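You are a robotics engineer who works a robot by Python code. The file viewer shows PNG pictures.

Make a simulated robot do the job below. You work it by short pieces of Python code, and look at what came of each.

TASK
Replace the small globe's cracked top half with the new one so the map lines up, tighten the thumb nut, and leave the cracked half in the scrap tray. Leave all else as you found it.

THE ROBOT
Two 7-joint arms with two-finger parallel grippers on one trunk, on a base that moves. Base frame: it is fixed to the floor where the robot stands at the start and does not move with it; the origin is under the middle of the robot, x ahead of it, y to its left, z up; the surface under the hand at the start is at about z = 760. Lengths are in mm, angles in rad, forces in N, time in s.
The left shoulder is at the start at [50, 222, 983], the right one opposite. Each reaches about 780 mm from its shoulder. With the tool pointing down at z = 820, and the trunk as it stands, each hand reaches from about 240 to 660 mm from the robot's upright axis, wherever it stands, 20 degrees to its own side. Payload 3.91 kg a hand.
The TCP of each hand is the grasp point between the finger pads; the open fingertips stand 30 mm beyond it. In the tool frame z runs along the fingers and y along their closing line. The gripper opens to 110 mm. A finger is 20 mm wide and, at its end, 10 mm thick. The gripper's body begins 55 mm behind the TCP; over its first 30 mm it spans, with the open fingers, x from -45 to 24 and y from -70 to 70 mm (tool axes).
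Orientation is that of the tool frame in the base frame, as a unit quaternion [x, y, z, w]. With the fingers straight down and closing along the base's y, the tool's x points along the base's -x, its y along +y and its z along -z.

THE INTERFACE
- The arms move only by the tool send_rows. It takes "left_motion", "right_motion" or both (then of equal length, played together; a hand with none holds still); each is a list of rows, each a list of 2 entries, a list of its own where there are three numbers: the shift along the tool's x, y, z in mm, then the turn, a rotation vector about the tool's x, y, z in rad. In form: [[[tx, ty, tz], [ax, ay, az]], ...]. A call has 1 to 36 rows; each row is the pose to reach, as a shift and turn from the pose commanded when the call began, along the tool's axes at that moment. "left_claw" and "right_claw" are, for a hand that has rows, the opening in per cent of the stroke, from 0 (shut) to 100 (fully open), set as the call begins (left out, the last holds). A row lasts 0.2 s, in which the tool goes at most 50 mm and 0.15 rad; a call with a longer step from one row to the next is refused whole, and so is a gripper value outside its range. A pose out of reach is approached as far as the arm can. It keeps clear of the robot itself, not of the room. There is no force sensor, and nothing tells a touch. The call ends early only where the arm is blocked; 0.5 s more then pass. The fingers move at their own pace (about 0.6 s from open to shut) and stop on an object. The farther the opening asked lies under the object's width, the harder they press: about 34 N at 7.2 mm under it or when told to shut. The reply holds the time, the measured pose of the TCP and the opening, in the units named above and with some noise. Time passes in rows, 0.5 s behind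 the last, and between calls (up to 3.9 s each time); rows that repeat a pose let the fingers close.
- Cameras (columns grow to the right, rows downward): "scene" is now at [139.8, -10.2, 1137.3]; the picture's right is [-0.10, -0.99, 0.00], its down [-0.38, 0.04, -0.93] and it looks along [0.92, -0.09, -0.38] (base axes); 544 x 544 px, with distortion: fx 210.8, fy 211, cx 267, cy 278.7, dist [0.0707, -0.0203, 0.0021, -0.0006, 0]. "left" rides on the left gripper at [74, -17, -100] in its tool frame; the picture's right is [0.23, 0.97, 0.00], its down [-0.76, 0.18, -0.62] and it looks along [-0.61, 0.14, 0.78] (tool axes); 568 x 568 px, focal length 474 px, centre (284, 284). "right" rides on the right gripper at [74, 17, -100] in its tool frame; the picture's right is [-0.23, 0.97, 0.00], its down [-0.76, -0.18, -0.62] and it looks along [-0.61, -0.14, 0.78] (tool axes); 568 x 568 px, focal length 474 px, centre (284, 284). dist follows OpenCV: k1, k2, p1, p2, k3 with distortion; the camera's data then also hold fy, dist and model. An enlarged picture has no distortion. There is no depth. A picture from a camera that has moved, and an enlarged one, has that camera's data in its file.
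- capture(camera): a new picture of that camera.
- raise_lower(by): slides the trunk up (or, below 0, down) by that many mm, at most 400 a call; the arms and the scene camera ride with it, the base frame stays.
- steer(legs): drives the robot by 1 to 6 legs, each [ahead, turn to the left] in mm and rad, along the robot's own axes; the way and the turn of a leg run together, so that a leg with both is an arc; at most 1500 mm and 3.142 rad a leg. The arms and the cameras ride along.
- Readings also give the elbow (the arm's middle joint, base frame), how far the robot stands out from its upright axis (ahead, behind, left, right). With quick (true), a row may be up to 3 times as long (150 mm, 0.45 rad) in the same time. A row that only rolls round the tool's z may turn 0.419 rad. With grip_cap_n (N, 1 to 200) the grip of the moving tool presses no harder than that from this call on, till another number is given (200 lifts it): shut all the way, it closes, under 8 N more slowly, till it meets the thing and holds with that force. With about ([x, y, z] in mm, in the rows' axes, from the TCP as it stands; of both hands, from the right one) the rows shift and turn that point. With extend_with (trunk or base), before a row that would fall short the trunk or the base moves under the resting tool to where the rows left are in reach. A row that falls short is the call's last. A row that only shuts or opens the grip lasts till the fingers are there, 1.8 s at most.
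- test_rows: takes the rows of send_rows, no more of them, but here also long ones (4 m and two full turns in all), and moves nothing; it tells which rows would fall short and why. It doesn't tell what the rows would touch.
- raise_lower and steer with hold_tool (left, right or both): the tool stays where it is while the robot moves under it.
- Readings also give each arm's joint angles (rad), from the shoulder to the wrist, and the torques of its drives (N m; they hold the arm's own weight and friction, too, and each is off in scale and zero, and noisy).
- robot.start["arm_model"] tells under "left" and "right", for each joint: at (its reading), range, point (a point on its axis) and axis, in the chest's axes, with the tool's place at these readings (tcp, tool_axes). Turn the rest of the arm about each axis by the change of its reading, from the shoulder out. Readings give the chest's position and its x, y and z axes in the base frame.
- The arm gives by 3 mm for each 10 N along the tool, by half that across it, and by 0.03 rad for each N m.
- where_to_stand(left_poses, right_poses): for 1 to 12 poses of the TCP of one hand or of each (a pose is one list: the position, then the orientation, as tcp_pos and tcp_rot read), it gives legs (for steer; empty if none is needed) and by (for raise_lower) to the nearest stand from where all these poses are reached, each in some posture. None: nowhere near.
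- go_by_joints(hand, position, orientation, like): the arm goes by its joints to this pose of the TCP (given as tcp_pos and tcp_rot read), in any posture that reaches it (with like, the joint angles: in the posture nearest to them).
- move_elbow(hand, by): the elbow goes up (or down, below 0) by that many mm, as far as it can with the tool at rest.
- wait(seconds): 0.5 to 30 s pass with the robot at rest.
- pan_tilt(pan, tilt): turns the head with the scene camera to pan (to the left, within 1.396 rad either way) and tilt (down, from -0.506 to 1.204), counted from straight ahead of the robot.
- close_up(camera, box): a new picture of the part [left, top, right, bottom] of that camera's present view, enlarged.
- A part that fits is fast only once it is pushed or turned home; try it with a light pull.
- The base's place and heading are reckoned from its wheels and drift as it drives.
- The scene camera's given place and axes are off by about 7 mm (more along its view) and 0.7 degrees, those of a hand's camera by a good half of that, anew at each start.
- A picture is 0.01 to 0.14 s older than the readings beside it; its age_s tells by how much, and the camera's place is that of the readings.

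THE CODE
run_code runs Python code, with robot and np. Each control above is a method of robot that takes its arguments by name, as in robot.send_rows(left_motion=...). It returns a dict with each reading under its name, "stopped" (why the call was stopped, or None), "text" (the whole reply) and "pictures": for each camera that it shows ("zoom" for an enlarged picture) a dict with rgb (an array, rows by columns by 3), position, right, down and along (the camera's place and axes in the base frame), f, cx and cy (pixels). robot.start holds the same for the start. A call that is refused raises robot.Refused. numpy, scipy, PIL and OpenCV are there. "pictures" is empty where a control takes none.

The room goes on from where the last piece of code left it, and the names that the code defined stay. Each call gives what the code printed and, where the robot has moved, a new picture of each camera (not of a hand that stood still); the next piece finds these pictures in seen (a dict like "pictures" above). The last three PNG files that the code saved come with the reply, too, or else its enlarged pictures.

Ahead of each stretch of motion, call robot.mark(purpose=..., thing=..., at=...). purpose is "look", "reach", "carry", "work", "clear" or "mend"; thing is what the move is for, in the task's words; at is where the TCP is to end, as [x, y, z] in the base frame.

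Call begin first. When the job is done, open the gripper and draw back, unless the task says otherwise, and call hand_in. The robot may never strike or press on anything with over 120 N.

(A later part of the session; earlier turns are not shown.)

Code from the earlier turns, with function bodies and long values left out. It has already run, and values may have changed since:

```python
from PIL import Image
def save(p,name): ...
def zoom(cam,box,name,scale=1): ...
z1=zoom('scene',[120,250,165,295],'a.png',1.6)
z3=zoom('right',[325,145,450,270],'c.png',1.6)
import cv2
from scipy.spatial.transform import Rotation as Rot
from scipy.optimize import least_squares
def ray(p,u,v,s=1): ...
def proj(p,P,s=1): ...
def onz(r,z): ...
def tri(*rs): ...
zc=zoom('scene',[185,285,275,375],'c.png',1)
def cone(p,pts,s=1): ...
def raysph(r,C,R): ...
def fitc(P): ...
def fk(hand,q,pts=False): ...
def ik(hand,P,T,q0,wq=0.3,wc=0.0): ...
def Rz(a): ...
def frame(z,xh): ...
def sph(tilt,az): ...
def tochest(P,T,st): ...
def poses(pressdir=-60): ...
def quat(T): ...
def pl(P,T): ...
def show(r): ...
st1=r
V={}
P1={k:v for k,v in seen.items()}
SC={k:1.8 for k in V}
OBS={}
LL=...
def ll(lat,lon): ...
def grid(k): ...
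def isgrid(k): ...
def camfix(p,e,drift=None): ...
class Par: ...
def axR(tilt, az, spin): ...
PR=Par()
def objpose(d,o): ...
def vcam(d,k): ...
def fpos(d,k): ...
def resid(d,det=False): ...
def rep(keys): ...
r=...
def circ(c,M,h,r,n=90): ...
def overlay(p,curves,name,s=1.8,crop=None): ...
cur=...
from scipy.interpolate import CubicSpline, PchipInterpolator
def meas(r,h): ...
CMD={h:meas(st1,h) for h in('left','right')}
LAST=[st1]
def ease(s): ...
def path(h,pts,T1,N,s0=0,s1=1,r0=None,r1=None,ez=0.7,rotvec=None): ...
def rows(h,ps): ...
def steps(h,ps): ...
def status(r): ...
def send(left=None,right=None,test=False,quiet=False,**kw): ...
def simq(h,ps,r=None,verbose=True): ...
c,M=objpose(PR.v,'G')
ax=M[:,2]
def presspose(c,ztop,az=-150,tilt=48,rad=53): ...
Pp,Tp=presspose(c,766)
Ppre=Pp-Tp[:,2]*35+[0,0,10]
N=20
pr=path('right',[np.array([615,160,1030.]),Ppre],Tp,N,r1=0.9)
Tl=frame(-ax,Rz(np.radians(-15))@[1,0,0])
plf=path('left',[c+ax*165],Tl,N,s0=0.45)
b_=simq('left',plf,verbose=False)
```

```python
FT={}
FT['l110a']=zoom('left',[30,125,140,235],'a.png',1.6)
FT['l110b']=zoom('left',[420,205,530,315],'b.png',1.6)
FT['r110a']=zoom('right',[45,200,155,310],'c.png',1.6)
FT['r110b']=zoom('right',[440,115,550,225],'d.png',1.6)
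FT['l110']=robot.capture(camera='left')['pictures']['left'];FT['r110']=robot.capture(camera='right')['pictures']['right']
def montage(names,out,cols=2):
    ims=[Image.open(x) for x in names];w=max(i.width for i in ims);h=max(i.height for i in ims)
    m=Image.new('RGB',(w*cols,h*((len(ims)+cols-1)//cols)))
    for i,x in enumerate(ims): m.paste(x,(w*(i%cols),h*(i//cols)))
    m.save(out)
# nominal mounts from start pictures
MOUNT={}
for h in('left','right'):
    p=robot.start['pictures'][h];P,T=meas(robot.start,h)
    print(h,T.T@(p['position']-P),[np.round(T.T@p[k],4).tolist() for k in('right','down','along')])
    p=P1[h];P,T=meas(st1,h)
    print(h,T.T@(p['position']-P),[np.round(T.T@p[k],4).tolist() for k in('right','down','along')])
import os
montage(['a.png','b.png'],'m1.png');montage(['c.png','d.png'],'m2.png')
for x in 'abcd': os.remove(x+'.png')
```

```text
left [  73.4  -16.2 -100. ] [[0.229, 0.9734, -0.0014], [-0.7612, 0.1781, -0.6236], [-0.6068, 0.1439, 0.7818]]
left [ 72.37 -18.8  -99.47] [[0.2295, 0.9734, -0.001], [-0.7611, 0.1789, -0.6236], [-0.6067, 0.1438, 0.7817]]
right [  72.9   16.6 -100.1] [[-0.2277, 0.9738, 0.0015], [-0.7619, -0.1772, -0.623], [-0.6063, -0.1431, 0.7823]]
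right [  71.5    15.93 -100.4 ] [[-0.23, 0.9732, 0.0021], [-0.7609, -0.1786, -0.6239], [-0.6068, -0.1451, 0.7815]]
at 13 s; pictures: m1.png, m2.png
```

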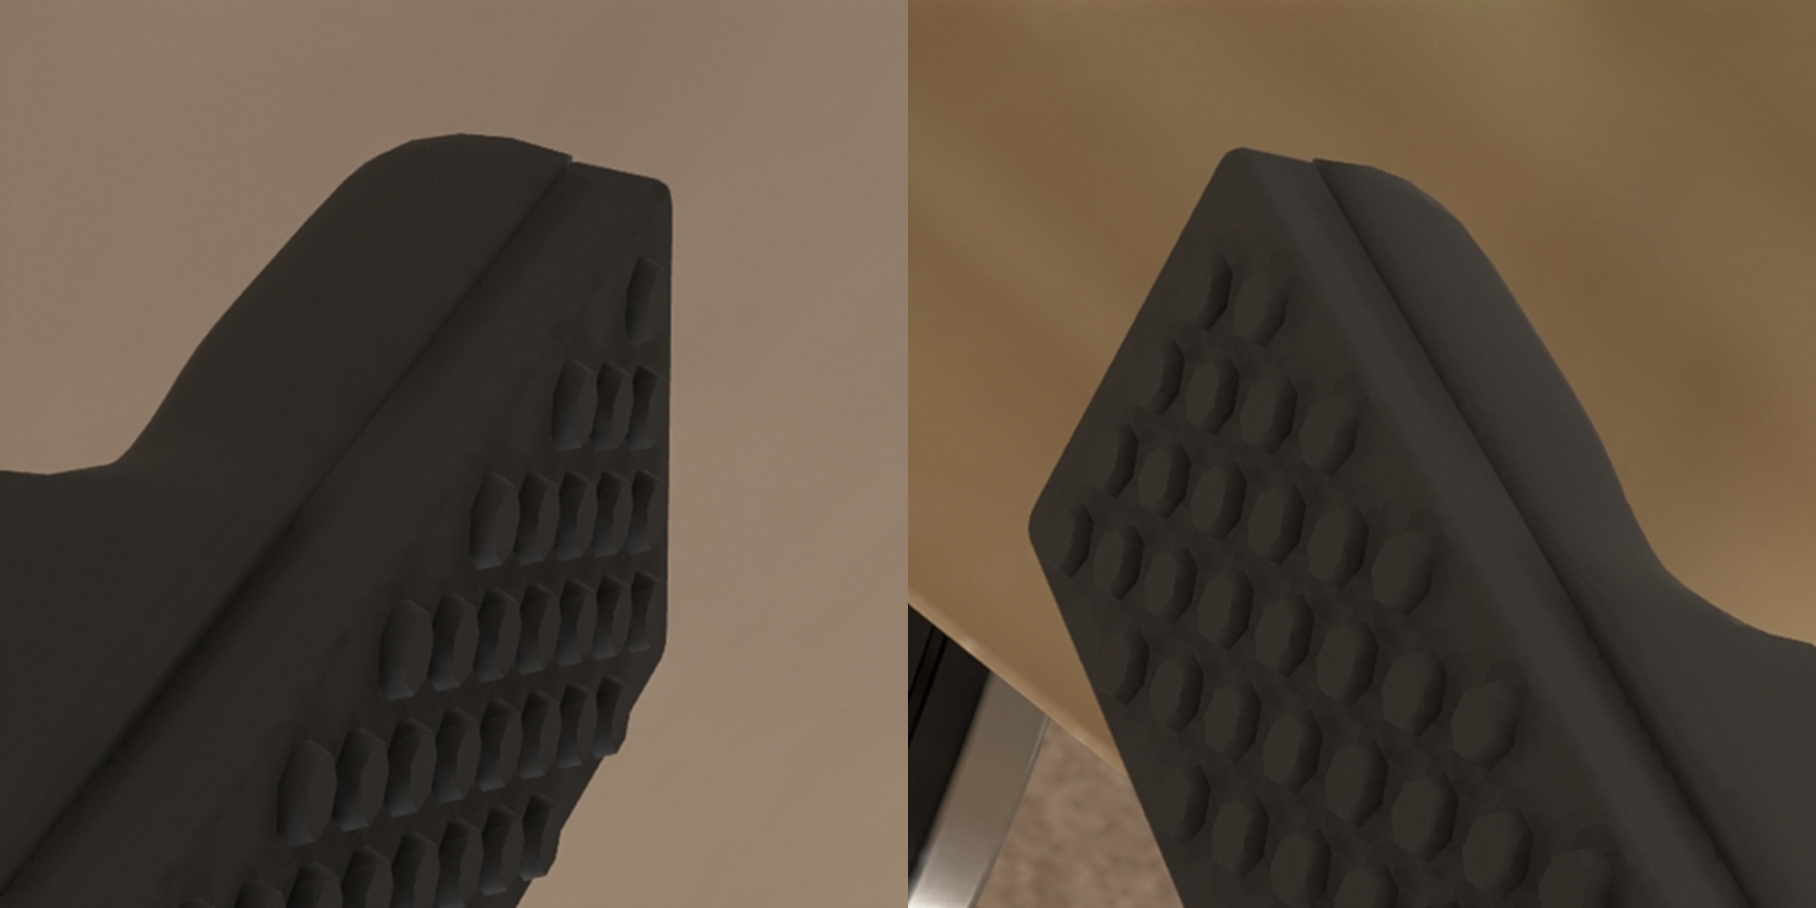

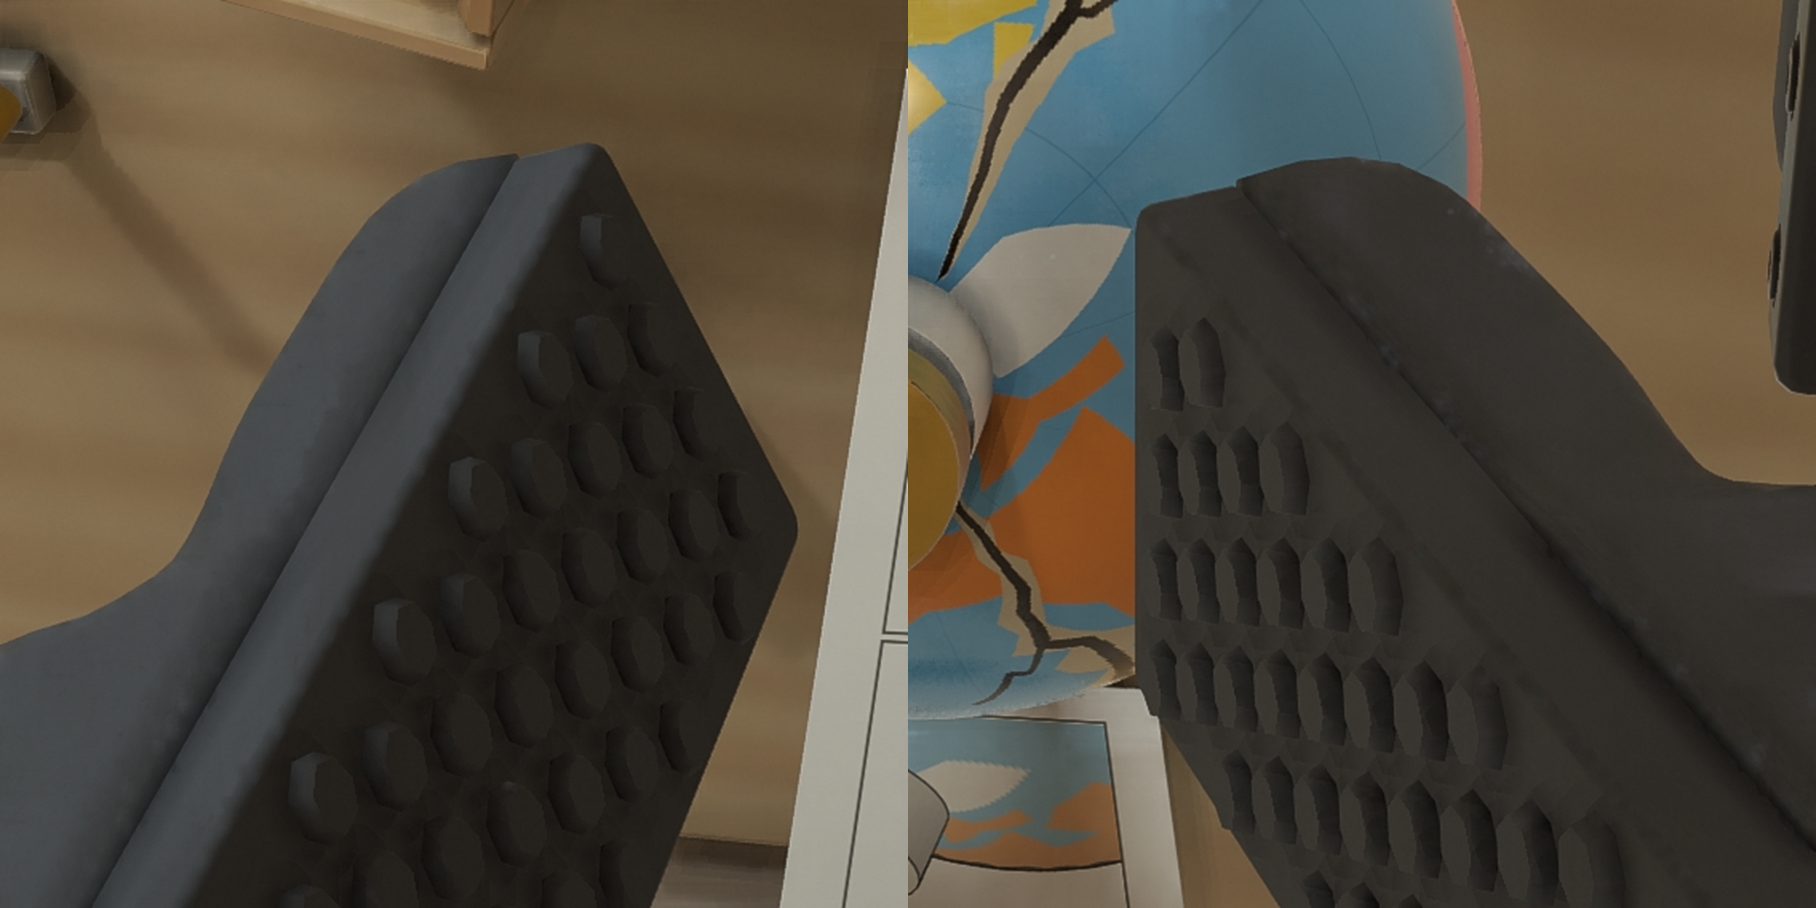

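```python
robot.mark(purpose='reach',thing='thumb nut (left hand) and globe stand (right hand)',at=[float(x) for x in plf[-1][0]])
r=send(plf,pr,left_claw=42,right_claw=18)
PAIRS=[]
def pair(r):
    for h in('left','right'):
        p=robot.capture(camera=h)['pictures'][h];P,T=meas(r,h)
        Mx=np.stack([p['right'],p['down'],p['along']],1)
        PAIRS.append((h,T.T@(p['position']-P),T.T@Mx)); print(h,PAIRS[-1][1],np.round(PAIRS[-1][2][:,2],4).tolist())
pair(r)
```

```text
stopped None t 17.6 chest [235.8, 196.9, 1090.7]
left [ 759.4  267.  1025.9] err(tool) [ 0.19 -1.62 -0.81] rot deg [ 0.04  0.18 -0.04] gap 46.0 
   q [2.014, 0.054, -1.918, 1.131, 1.773, -1.724, -2.464] tq [14.64, 2.31, 3.61, -3.2, -0.3, -0.18, 0.12]
right [699.3 278.9 826.5] err(tool) [ 0.32 -1.1   0.28] rot deg [-0.13  0.06 -0.02] gap 19.2 
   q [1.592, 0.154, -2.059, 1.803, 0.494, -0.963, 1.698] tq [15.65, 0.12, 7.35, 1.54, -0.33, -0.27, -0.02]
left [ 73.11 -17.26 -99.46] [-0.6056, 0.1412, 0.7832]
right [ 72.68  16.48 -98.59] [-0.6082, -0.1435, 0.7806]
at 18 s; pictures: scene, right, left
```

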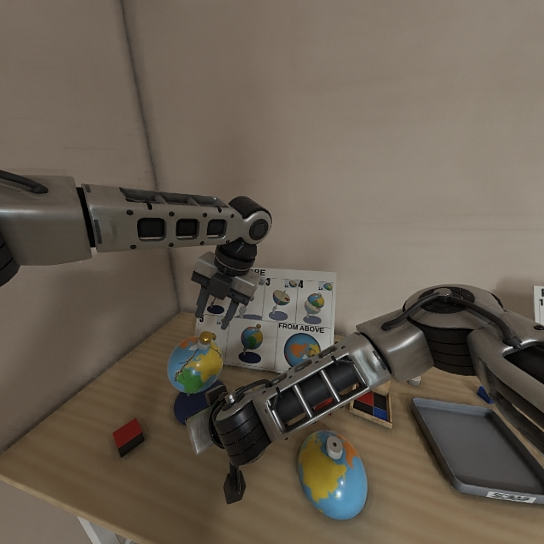

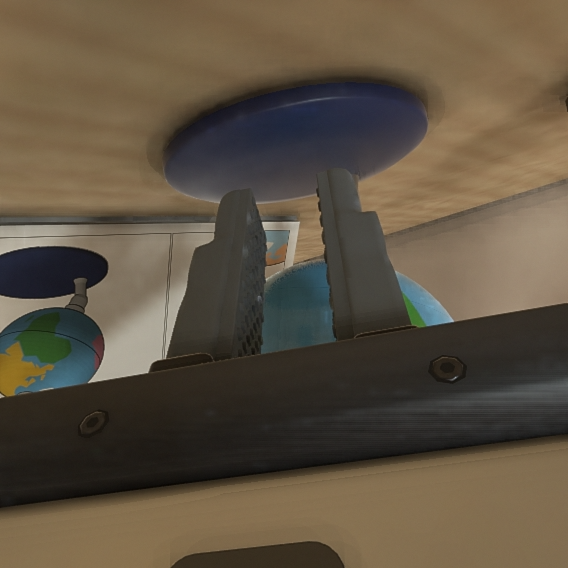

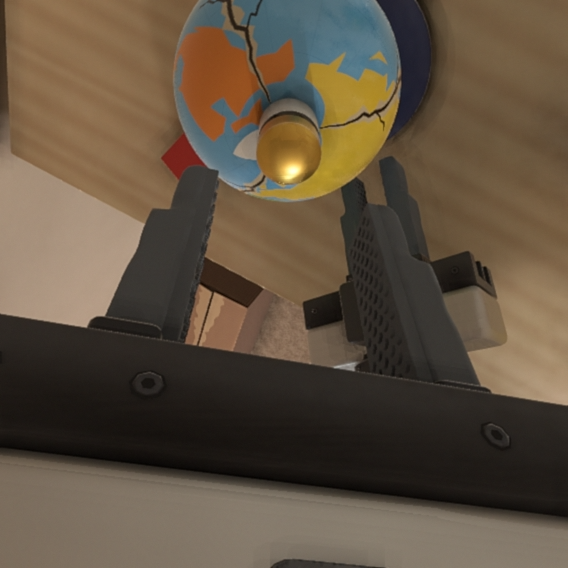

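```python
V['l2g']=zoom('left',[170,0,410,210],'a.png',1.8)
V['r2g']=zoom('right',[150,70,440,360],'b.png',1.8)
V['s2g']=zoom('scene',[160,300,260,400],'c.png',1.8)
for k in('l2g','r2g','s2g'): SC[k]=1.8
FT['l46']=zoom('left',[160,130,420,390],'/tmp/x.png',1.8);FT['r19']=zoom('right',[200,150,380,330],'/tmp/x.png',1.8)
print({k:V['l2g'][k] for k in('f','cx','cy')},V['l2g']['rgb'].shape)
```

```text
{'f': 1123.1, 'cx': 269.8, 'cy': 672.1} (568, 568, 3)
at 18 s; pictures: b.png, c.png, x.png
```

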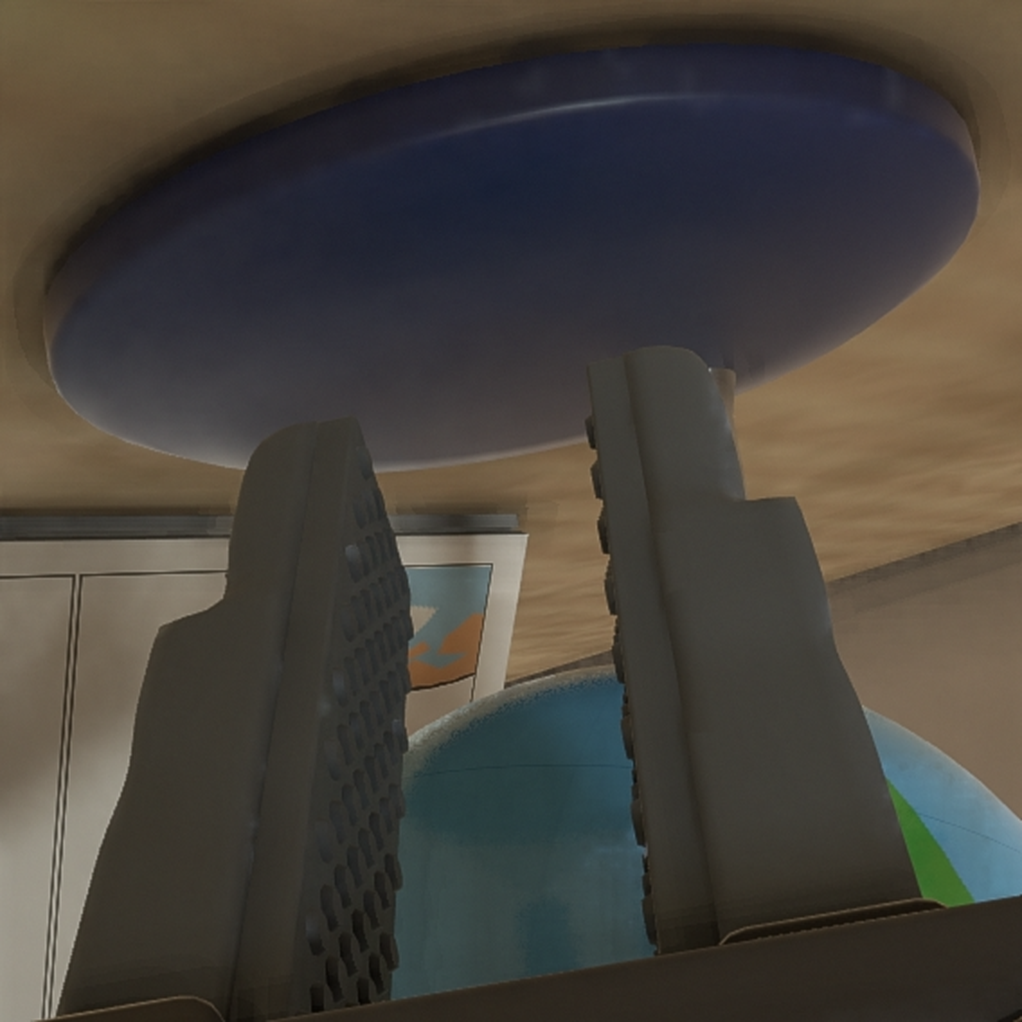

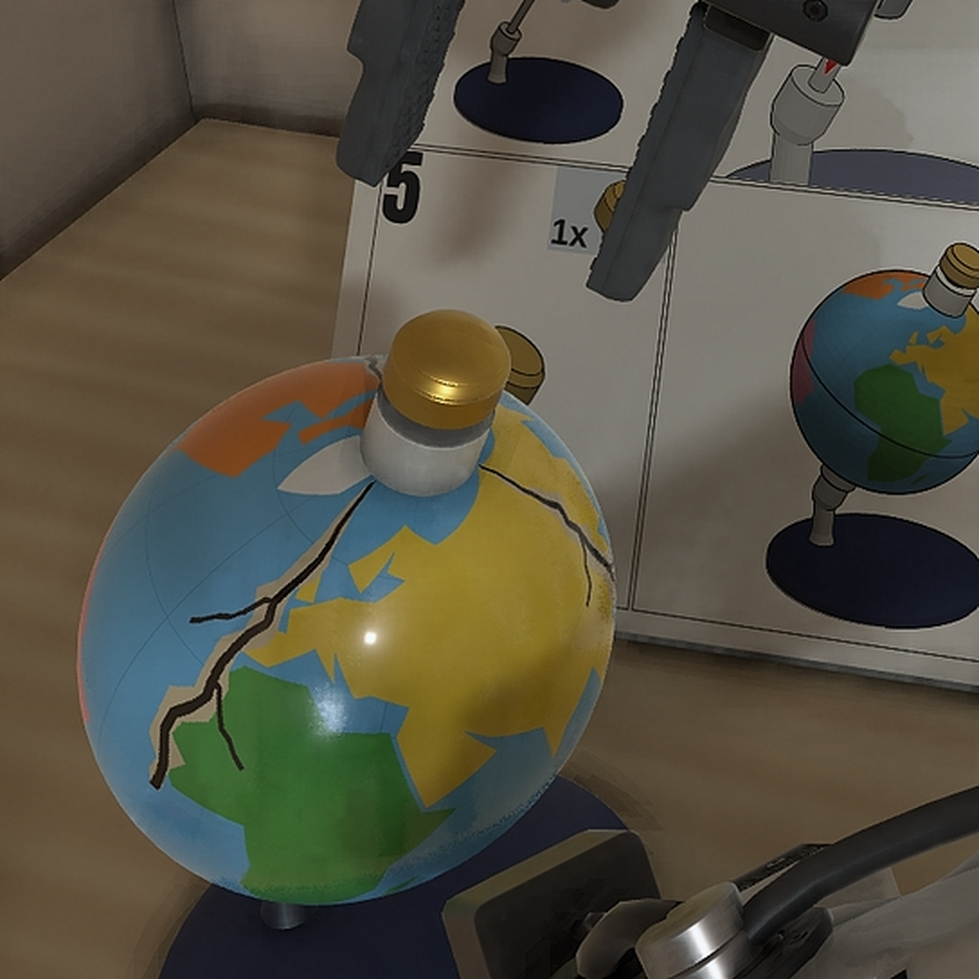

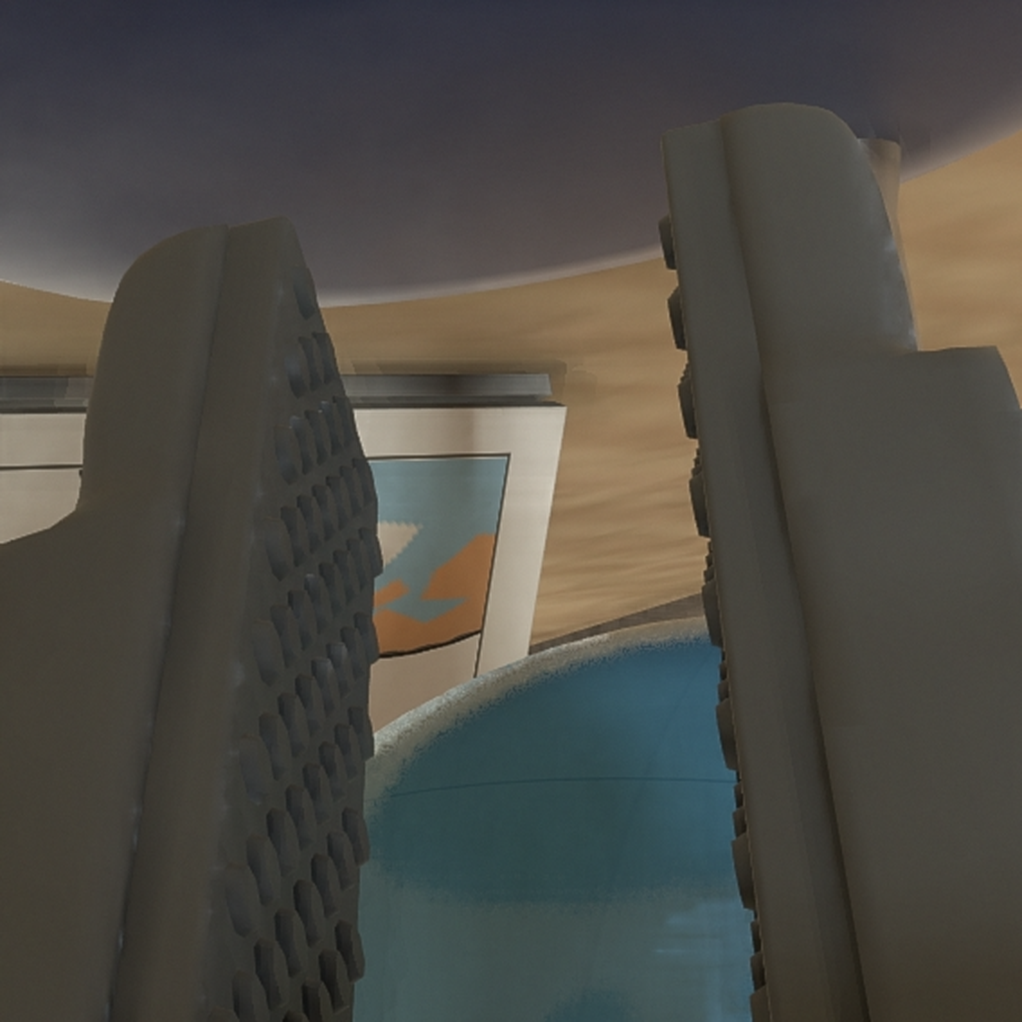

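```python
def ray(p,u,v,s=1):
    u=(u+0.5)/s; v=(v+0.5)/s
    if 'dist' in p:
        K=np.array([[p['f'],0,p['cx']],[0,p['fy'],p['cy']],[0,0,1]])
        x,y=cv2.undistortPointsIter(np.array([[[u,v]]],float),K,np.array(p['dist']),None,None,(3,50,1e-9))[0,0]
    else:
        x=(u-p['cx'])/p['f']; y=(v-p['cy'])/p['f']
    d=x*np.array(p['right'])+y*np.array(p['down'])+np.array(p['along'])
    return np.array(p['position'],float), d/np.linalg.norm(d)
def proj(p,P,s=1):
    P=np.atleast_2d(P)-p['position']
    c=np.stack([P@p['right'],P@p['down'],P@p['along']],1)
    if 'dist' in p:
        K=np.array([[p['f'],0,p['cx']],[0,p['fy'],p['cy']],[0,0,1]])
        uv=cv2.projectPoints(c,np.zeros(3),np.zeros(3),K,np.array(p['dist']))[0][:,0]
    else:
        uv=c[:,:2]/c[:,2:]*p['f']+[p['cx'],p['cy']]
    return uv*s-0.5
def nominal(h,phi=13.27,th=38.57,rad=75.55,z=-100.):
    sg=1 if h=='left' else -1; f=np.radians(phi)*sg; t=np.radians(th)
    al=np.array([-np.cos(f)*np.sin(t),np.sin(f)*np.sin(t),np.cos(t)]); ri=np.array([np.sin(f),np.cos(f),0])
    return np.array([rad*np.cos(f),-rad*np.sin(f),z]),np.stack([ri,np.cross(al,ri),al],1)
MOUNT={h:nominal(h) for h in('left','right')};print(MOUNT)
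def intool(p,h):
    q=dict(p);q['position']=MOUNT[h][0];q['right'],q['down'],q['along']=MOUNT[h][1].T;return q
def tcpcam(p,h):
    Mx=np.stack([p['right'],p['down'],p['along']],1);u,_,vt=np.linalg.svd(Mx);T=u@vt@MOUNT[h][1].T
    return p['position']-T@MOUNT[h][0],T
def truth(h):
    P,T=tcpcam(robot.capture(camera=h)['pictures'][h],h);Pc,Tc=CMD[h]
    print(h,'cam-derived',P,'err(tool)',Tc.T@(P-Pc),'deg',np.degrees(Rot.from_matrix(Tc.T@T).as_rotvec()));return P,T
truth('left');truth('right')
def savep(p,name,s=1.8): Image.fromarray(p['rgb']).resize((int(p['rgb'].shape[1]*s),int(p['rgb'].shape[0]*s)),Image.LANCZOS).save(name)
savep(V['l2g'],'a.png')
FT['l46a']=zoom('left',[170,150,260,240],'/tmp/a.png',1.6);FT['l46b']=zoom('left',[330,190,420,280],'/tmp/b.png',1.6)
montage(['/tmp/a.png','/tmp/b.png'],'m1.png')
```

```text
{'left': (array([  73.53,  -17.34, -100.  ]), array([[ 0.23, -0.76, -0.61],
       [ 0.97,  0.18,  0.14],
       [ 0.  , -0.62,  0.78]])), 'right': (array([  73.53,   17.34, -100.  ]), array([[-0.23, -0.76, -0.61],
       [ 0.97, -0.18, -0.14],
       [ 0.  , -0.62,  0.78]]))}
left cam-derived [ 759.28  267.47 1025.31] err(tool) [-0.07 -1.78 -0.11] deg [0.05 0.3  0.13]
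right cam-derived [701.17 278.93 826.42] err(tool) [-0.71 -2.01  1.55] deg [-0.05 -0.04 -0.08]
at 18 s; pictures: a.png, b.png, m1.png
```

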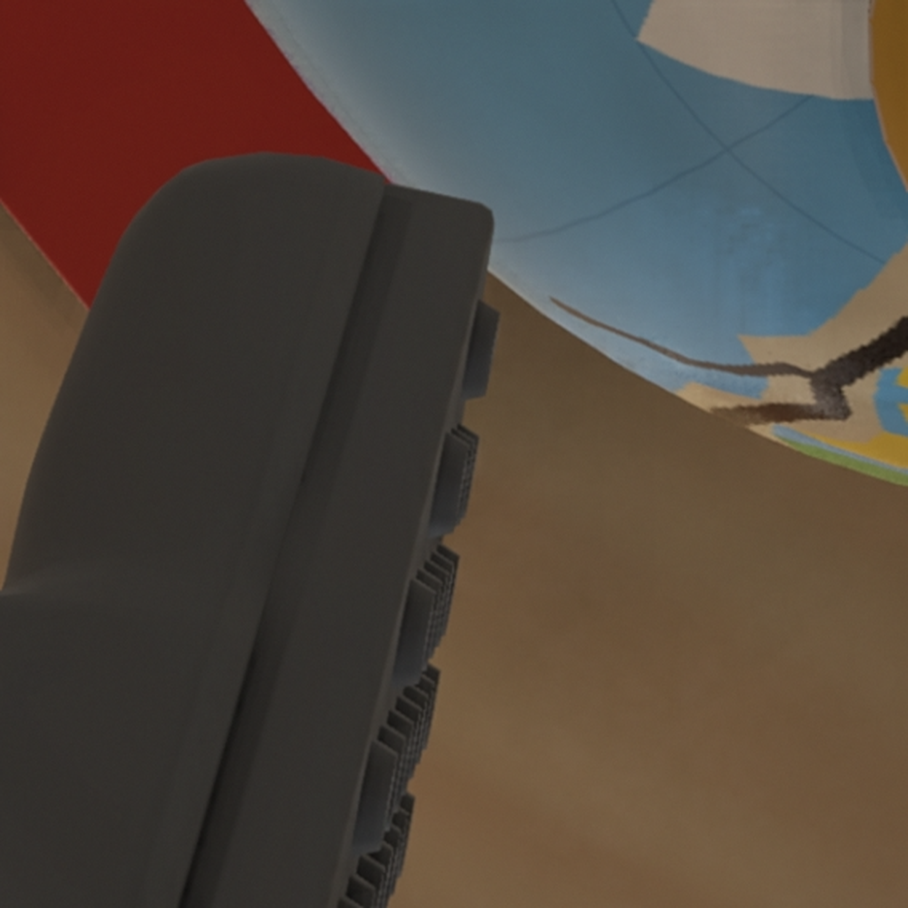

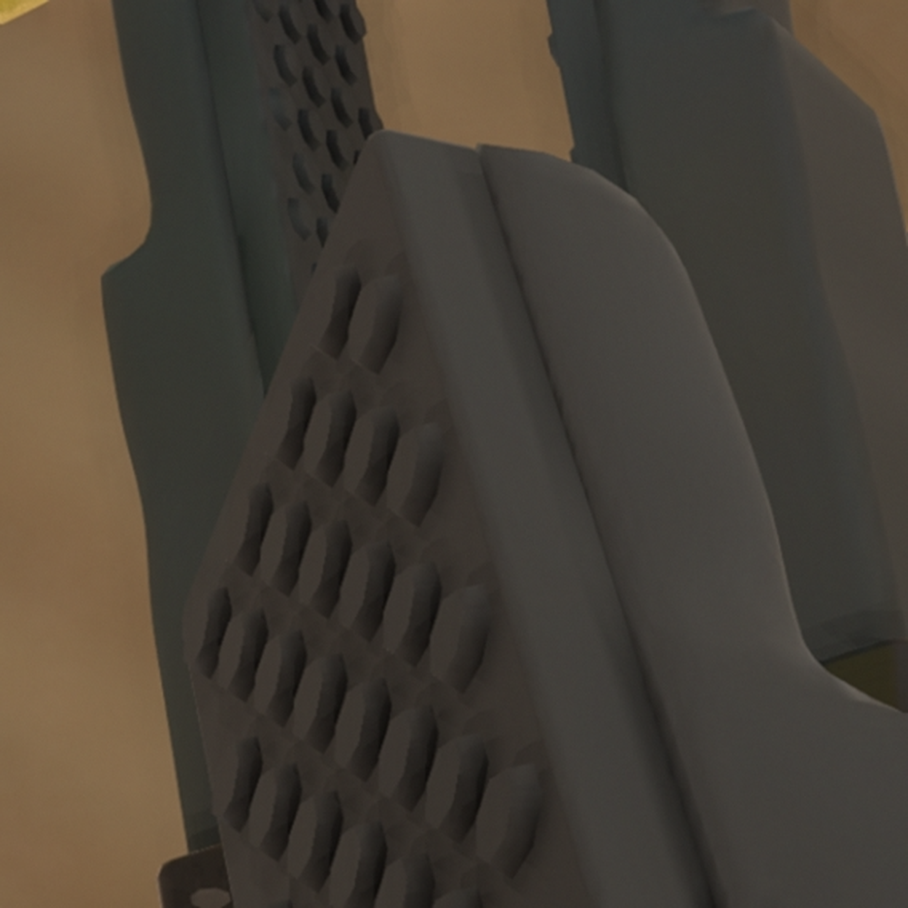

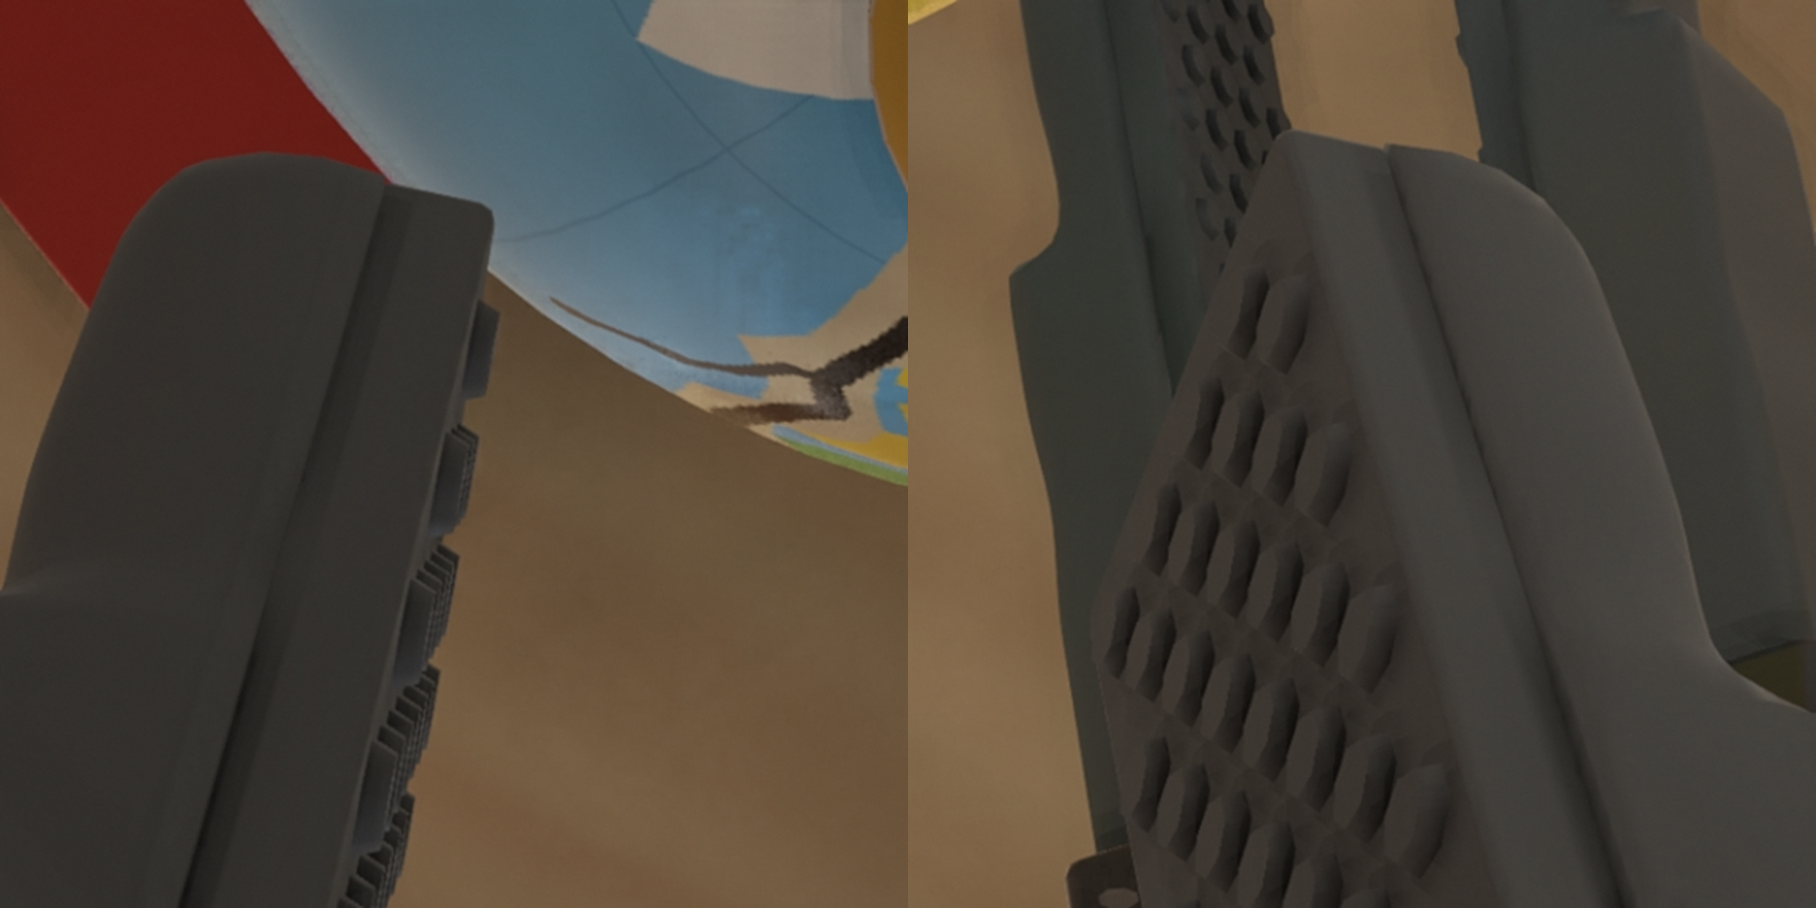

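```python
from scipy.ndimage import map_coordinates, gaussian_filter
# finger obs: (view,hand,scale,gap,side(y sign),{feat:uv})
FO=[('l110a','left',1.6,110.,-1,dict(A=(672,183),B=(666,648),N=(572,160))),
    ('l110b','left',1.6,110.,1,dict(A=(323,145),B=(116,525),N=(405,161))),
    ('r110a','right',1.6,110.,-1,dict(A=(602,140),B=(801,527),N=(517,156))),
    ('r110b','right',1.6,110.,1,dict(A=(229,208),B=(228,691),N=(329,185))),
    ('l46a','left',1.6,46.1,-1,dict(A=(496,206),N=(388,182))),
    ('l46b','left',1.6,46.1,1,dict(A=(377,127),N=(479,148),B=(178,626))),
    ('r19','right',1.8,19.5,-1,dict(A=(289,215),N=(228,226))),
    ('r19','right',1.8,19.5,1,dict(A=(661,133),N=(720,121)))]
PR.add('fing',[10,0.5,30,10,3.5,30],[1,1,0.3,1,2,1])
def fres(d,det=False):
    w,o,z,wn,on,zn=d['fing'];out=[]
    for k,h,s,gap,sg,F in FO:
        X={'A':[w,sg*(gap/2+o),z],'B':[-w,sg*(gap/2+o),z],'N':[wn,sg*(gap/2+on),zn]}
        e=proj(camfix(intool(FT[k],h),d['c'+h[0]]),np.array([X[f] for f in F]),s)-np.array(list(F.values()))
        if det: print(k,e.round(1).tolist())
        out.append(e.ravel()/4)
    return np.concatenate(out)
P2=Par()
for k in('cl','cr','fing'): P2.add(k,PR.prior[k][0],PR.prior[k][1])
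P2.solve(fres);fres(P2.v,True)
for k in P2.v: print(k,P2.v[k].round(4).tolist(),P2.sd[k].round(4).tolist())
savep(V['l2g'],'a.png')
```

```text
l110a [[-0.0, -1.4], [0.3, 5.7], [1.2, -1.1]]
l110b [[1.0, 0.3], [-0.3, 2.5], [1.1, 1.0]]
r110a [[-2.3, -0.4], [1.9, -0.0], [0.2, 0.3]]
r110b [[0.7, 2.0], [0.1, -2.9], [0.4, 1.7]]
l46a [[0.1, 0.3], [-1.3, -1.1]]
l46b [[-2.6, -0.1], [-1.2, -0.1], [2.3, -3.9]]
r19 [[-1.0, -0.4], [0.9, 0.6]]
r19 [[-1.1, 0.3], [-0.4, -1.7]]
cl [-1.4286, 0.5223, -4.8702, -0.0016, 0.0022, -0.0017] [0.5527, 0.7061, 0.4435, 0.0045, 0.0033, 0.0014]
cr [-1.8157, 2.6155, -4.3201, 0.0004, -0.0015, 0.0015] [0.6082, 0.7134, 0.4249, 0.0045, 0.0035, 0.0014]
fing [9.7523, 0.6939, 30.0915, 10.0129, 3.9823, 29.6628] [0.0596, 0.1044, 0.2923, 0.1972, 0.1148, 0.4404]
at 18 s; pictures: a.png
```

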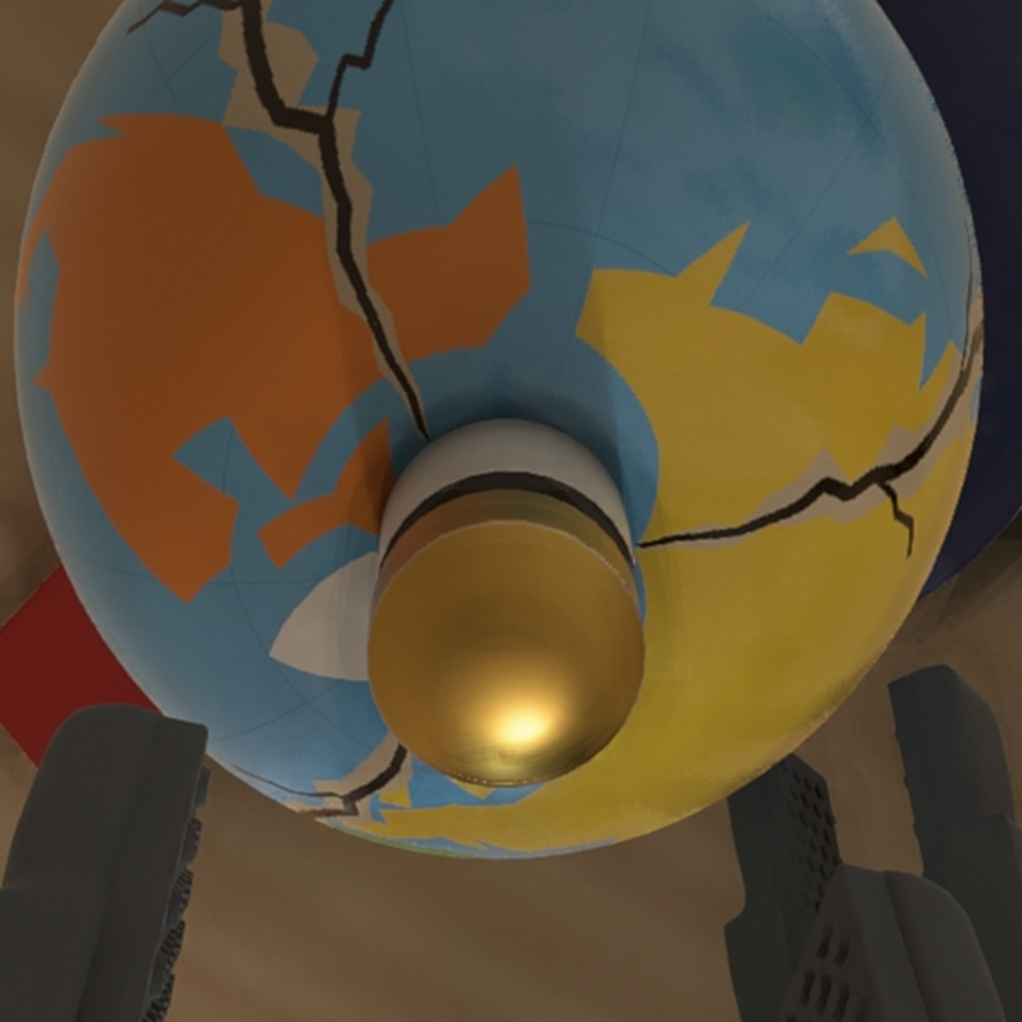

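```python
OBS['l2g']=('G',dict(greenland=(269,656),newfound=(187,603),baffin1=(278,570),baffin2=(258,533),hudsonW=(293,501),alaska=(516,164),chuk=(594,270),chukN=(575,333),kamch=(749,222),japanN=(847,254),japanS=(928,279),korea=(925,314),crackC=(909,557)))
def sampleim(p,uv):  # uv in scale-1 pixel index coords
    im=p['rgb'].astype(np.float32)
    return np.stack([map_coordinates(im[...,i],[uv[...,1],uv[...,0]],order=1,mode='constant',cval=np.nan) for i in range(3)],-1)
def edges(p,fn,ts,w=5,minq=6):
    X=fn(ts);uv=proj(p,X);tg=proj(p,fn(ts+1e-3))-uv;tg/=np.linalg.norm(tg,axis=1)[:,None];nr=np.stack([tg[:,1],-tg[:,0]],1)
    s=np.arange(-w-2,w+2.01,0.25);a=np.arange(-2,3)
    pts=uv[:,None,None]+nr[:,None,None]*s[None,:,None,None]+tg[:,None,None]*a[None,None,:,None]
    pr_=sampleim(p,pts).mean(2);out=[]
    for i in range(len(ts)):
        if np.isnan(pr_[i]).any(): continue
        g=np.linalg.norm(gaussian_filter(pr_[i],(3,0),order=(1,0)),axis=1)*4;g=g[8:-8];j=g.argmax()
        if g[j]<minq or j in(0,len(g)-1): continue
        dj=0.5*(g[j-1]-g[j+1])/(g[j-1]-2*g[j]+g[j+1])
        out.append((ts[i],*(uv[i]+nr[i]*(s[8+j]+dj*0.25)),*nr[i]))
    return np.array(out).reshape(-1,5)
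PR.add('hub',[13,58.6],[.5,1]);PR.add('nut',[13,80,89],[.5,2,2]);PR.add('base',[0,0,62,765,758],[.7,.7,1,5,5])
def ring(c,M,h,r,t): return c+np.stack([r*np.cos(t),r*np.sin(t),np.full(len(t),h)],1)@M.T
def facing(M,c,cam):
    z=M[:,2];return frame(z,cam['position']-c)
def curve(d,kind,o,cam,t):
    c,M=objpose(d,o)
    if kind=='sil':
        v=cam['position']-c;D=np.linalg.norm(v);R=d['R'][0];F=frame(v,M[:,2] if o!='G' else [0,0,1.])
        return ring(c,F,R*R/D,R*np.sqrt(1-R*R/D/D),t)
    F=facing(M,c,cam)  # t=0 faces the camera
    if kind=='hubbot': return ring(c,F,np.sqrt(d['R'][0]**2-d['hub'][0]**2),d['hub'][0],t)
    if kind=='hubtop': return ring(c,F,d['hubh'][0],d['hub'][0]-0.2,t)
    if kind=='nutbot': return ring(c,F,d['nut'][1],d['nut'][0],t)
    if kind=='nuttop': return ring(c,F,d['nut'][2],d['nut'][0],t)
    if kind in('basetop','basebot'):
        b=d['base'];cb=np.array([c[0]+b[0],c[1]+b[1],0]);return ring(cb,facing(np.eye(3),cb,cam),b[3] if kind=='basetop' else b[4],b[2],t)
    if kind=='rim': return ring(c,F,0,d['R'][0],t)
EO={}
def addedge(k,o,kind,rng,w=5,n=None,minq=4):
    cam=vcam(PR.v,k);ts=np.concatenate([np.radians(np.arange(a,b,n or 6.)) for a,b in rng])
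    E=edges(cam,lambda t:curve(PR.v,kind,o,cam,t),ts,w,minq)
    if len(E): EO[(k,o,kind)]=E
def eres(d,det=False,only=None):
    out=[];cams={}
    for (k,o,kind),E in EO.items():
        if only and k not in only: continue
        if k not in cams: cams[k]=vcam(d,k)
        e=((proj(cams[k],curve(d,kind,o,cams[k],E[:,0]))-E[:,1:3])*E[:,3:5]).sum(1)
        if det: print(k,kind,len(e),'med',np.median(e).round(2),'mad',np.median(np.abs(e)).round(2))
        out.append(e/(1.0 if kind=='sil' else 1.5))
    return np.concatenate(out) if out else np.zeros(0)
for k in('l1','l2','r1','r2','s1','s2','r0','s0'): PR.add('j_'+k,np.zeros(6),[.3,.3,.3,.0007,.0007,.0007])
allres=lambda d:np.concatenate([resid(d),fres(d),eres(d)])
PR.v['cl']=P2.v['cl'];PR.v['cr']=P2.v['cr']
PR.solve(allres,n=15);resid(PR.v,True);rep(['cs','cl','cr','R','hubh','G','N'])
def showfit(k,o,kinds,name,s=1.8):
    cam=vcam(PR.v,k);t=np.radians(np.arange(-180,180,3.))
    im=cv2.resize(cam['rgb'],None,fx=s,fy=s,interpolation=cv2.INTER_CUBIC)
    for kind in kinds:
        for i,(u,v) in enumerate(proj(cam,curve(PR.v,kind,o,cam,t),s)):
            if abs(u)<5e3 and abs(v)<5e3:
                cv2.circle(im,(int(u*16),int(v*16)),16,(255,0,0),-1,cv2.LINE_AA,4)
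                if i%10==0 and kind in('sil','basetop'): cv2.putText(im,str(i*3-180),(int(u),int(v)),0,0.5,(255,255,255),1)
        for e in EO.get((k,o,kind),[]): cv2.circle(im,(int(((e[1]+.5)*s-.5)*16),int(((e[2]+.5)*s-.5)*16)),24,(0,255,0),-1,cv2.LINE_AA,4)
    Image.fromarray(im).save(name)
showfit('l2g','G',['sil','hubbot','hubtop','nutbot','nuttop','basetop'],'a.png')
showfit('r2g','G',['sil','basetop','basebot'],'b.png')
showfit('r1g','G',['sil','hubbot','hubtop','nutbot','nuttop','basetop'],'c.png')
```

```text
s1g rms 1.66 {'g30_m30': [-7.7, 4.3]}
r1g rms 1.11 {'arabiaS': [-3.3, 0.2]}
l1g rms 1.27 {'g60_m60': [4.2, 1.5]}
r1n rms 1.95 {'g60_m30': [-5.2, 4.7], 'g60_m60': [-2.5, -5.3], 'suez': [2.2, -4.2]}
s1n rms 1.35 {'g30_120': [-1.1, -6.3]}
r0n rms 2.0 {'g30_150': [-3.8, 0.1], 'whitesea': [0.9, -6.5], 'scandW': [-3.1, 2.7], 'india': [3.3, -5.0]}
s0g rms 0.67 {}
s0n rms 0.81 {}
l2g rms 0.87 {}
cs [-3.4295, 3.6827, 6.4824, 0.0082, -0.0092, 0.0019] +- [1.3518, 1.2576, 0.9985, 0.0027, 0.0024, 0.0018]
cl [-1.4383, 0.374, -4.5872, -0.0011, 0.0024, -0.0018] +- [0.4126, 0.5523, 0.4608, 0.0033, 0.0024, 0.0012]
cr [-2.3095, 2.9195, -4.1948, 0.0037, 0.0014, 0.0021] +- [0.3075, 0.5325, 0.4409, 0.0031, 0.0018, 0.0011]
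R [60.0191] +- [0.1496]
hubh [73.9633] +- [0.3578]
G [780.747, 327.0046, 873.561, 23.3126, -108.9777, 160.4791] +- [0.574, 0.4838, 0.9381, 0.1686, 0.4925, 0.1131]
N [616.2763, 58.9092, 757.8232, 0.0004, 0.0, 30.7165] +- [0.7192, 0.6778, 1.3694, 0.01, 0.01, 0.1223]
at 18 s; pictures: a.png, b.png, c.png
```

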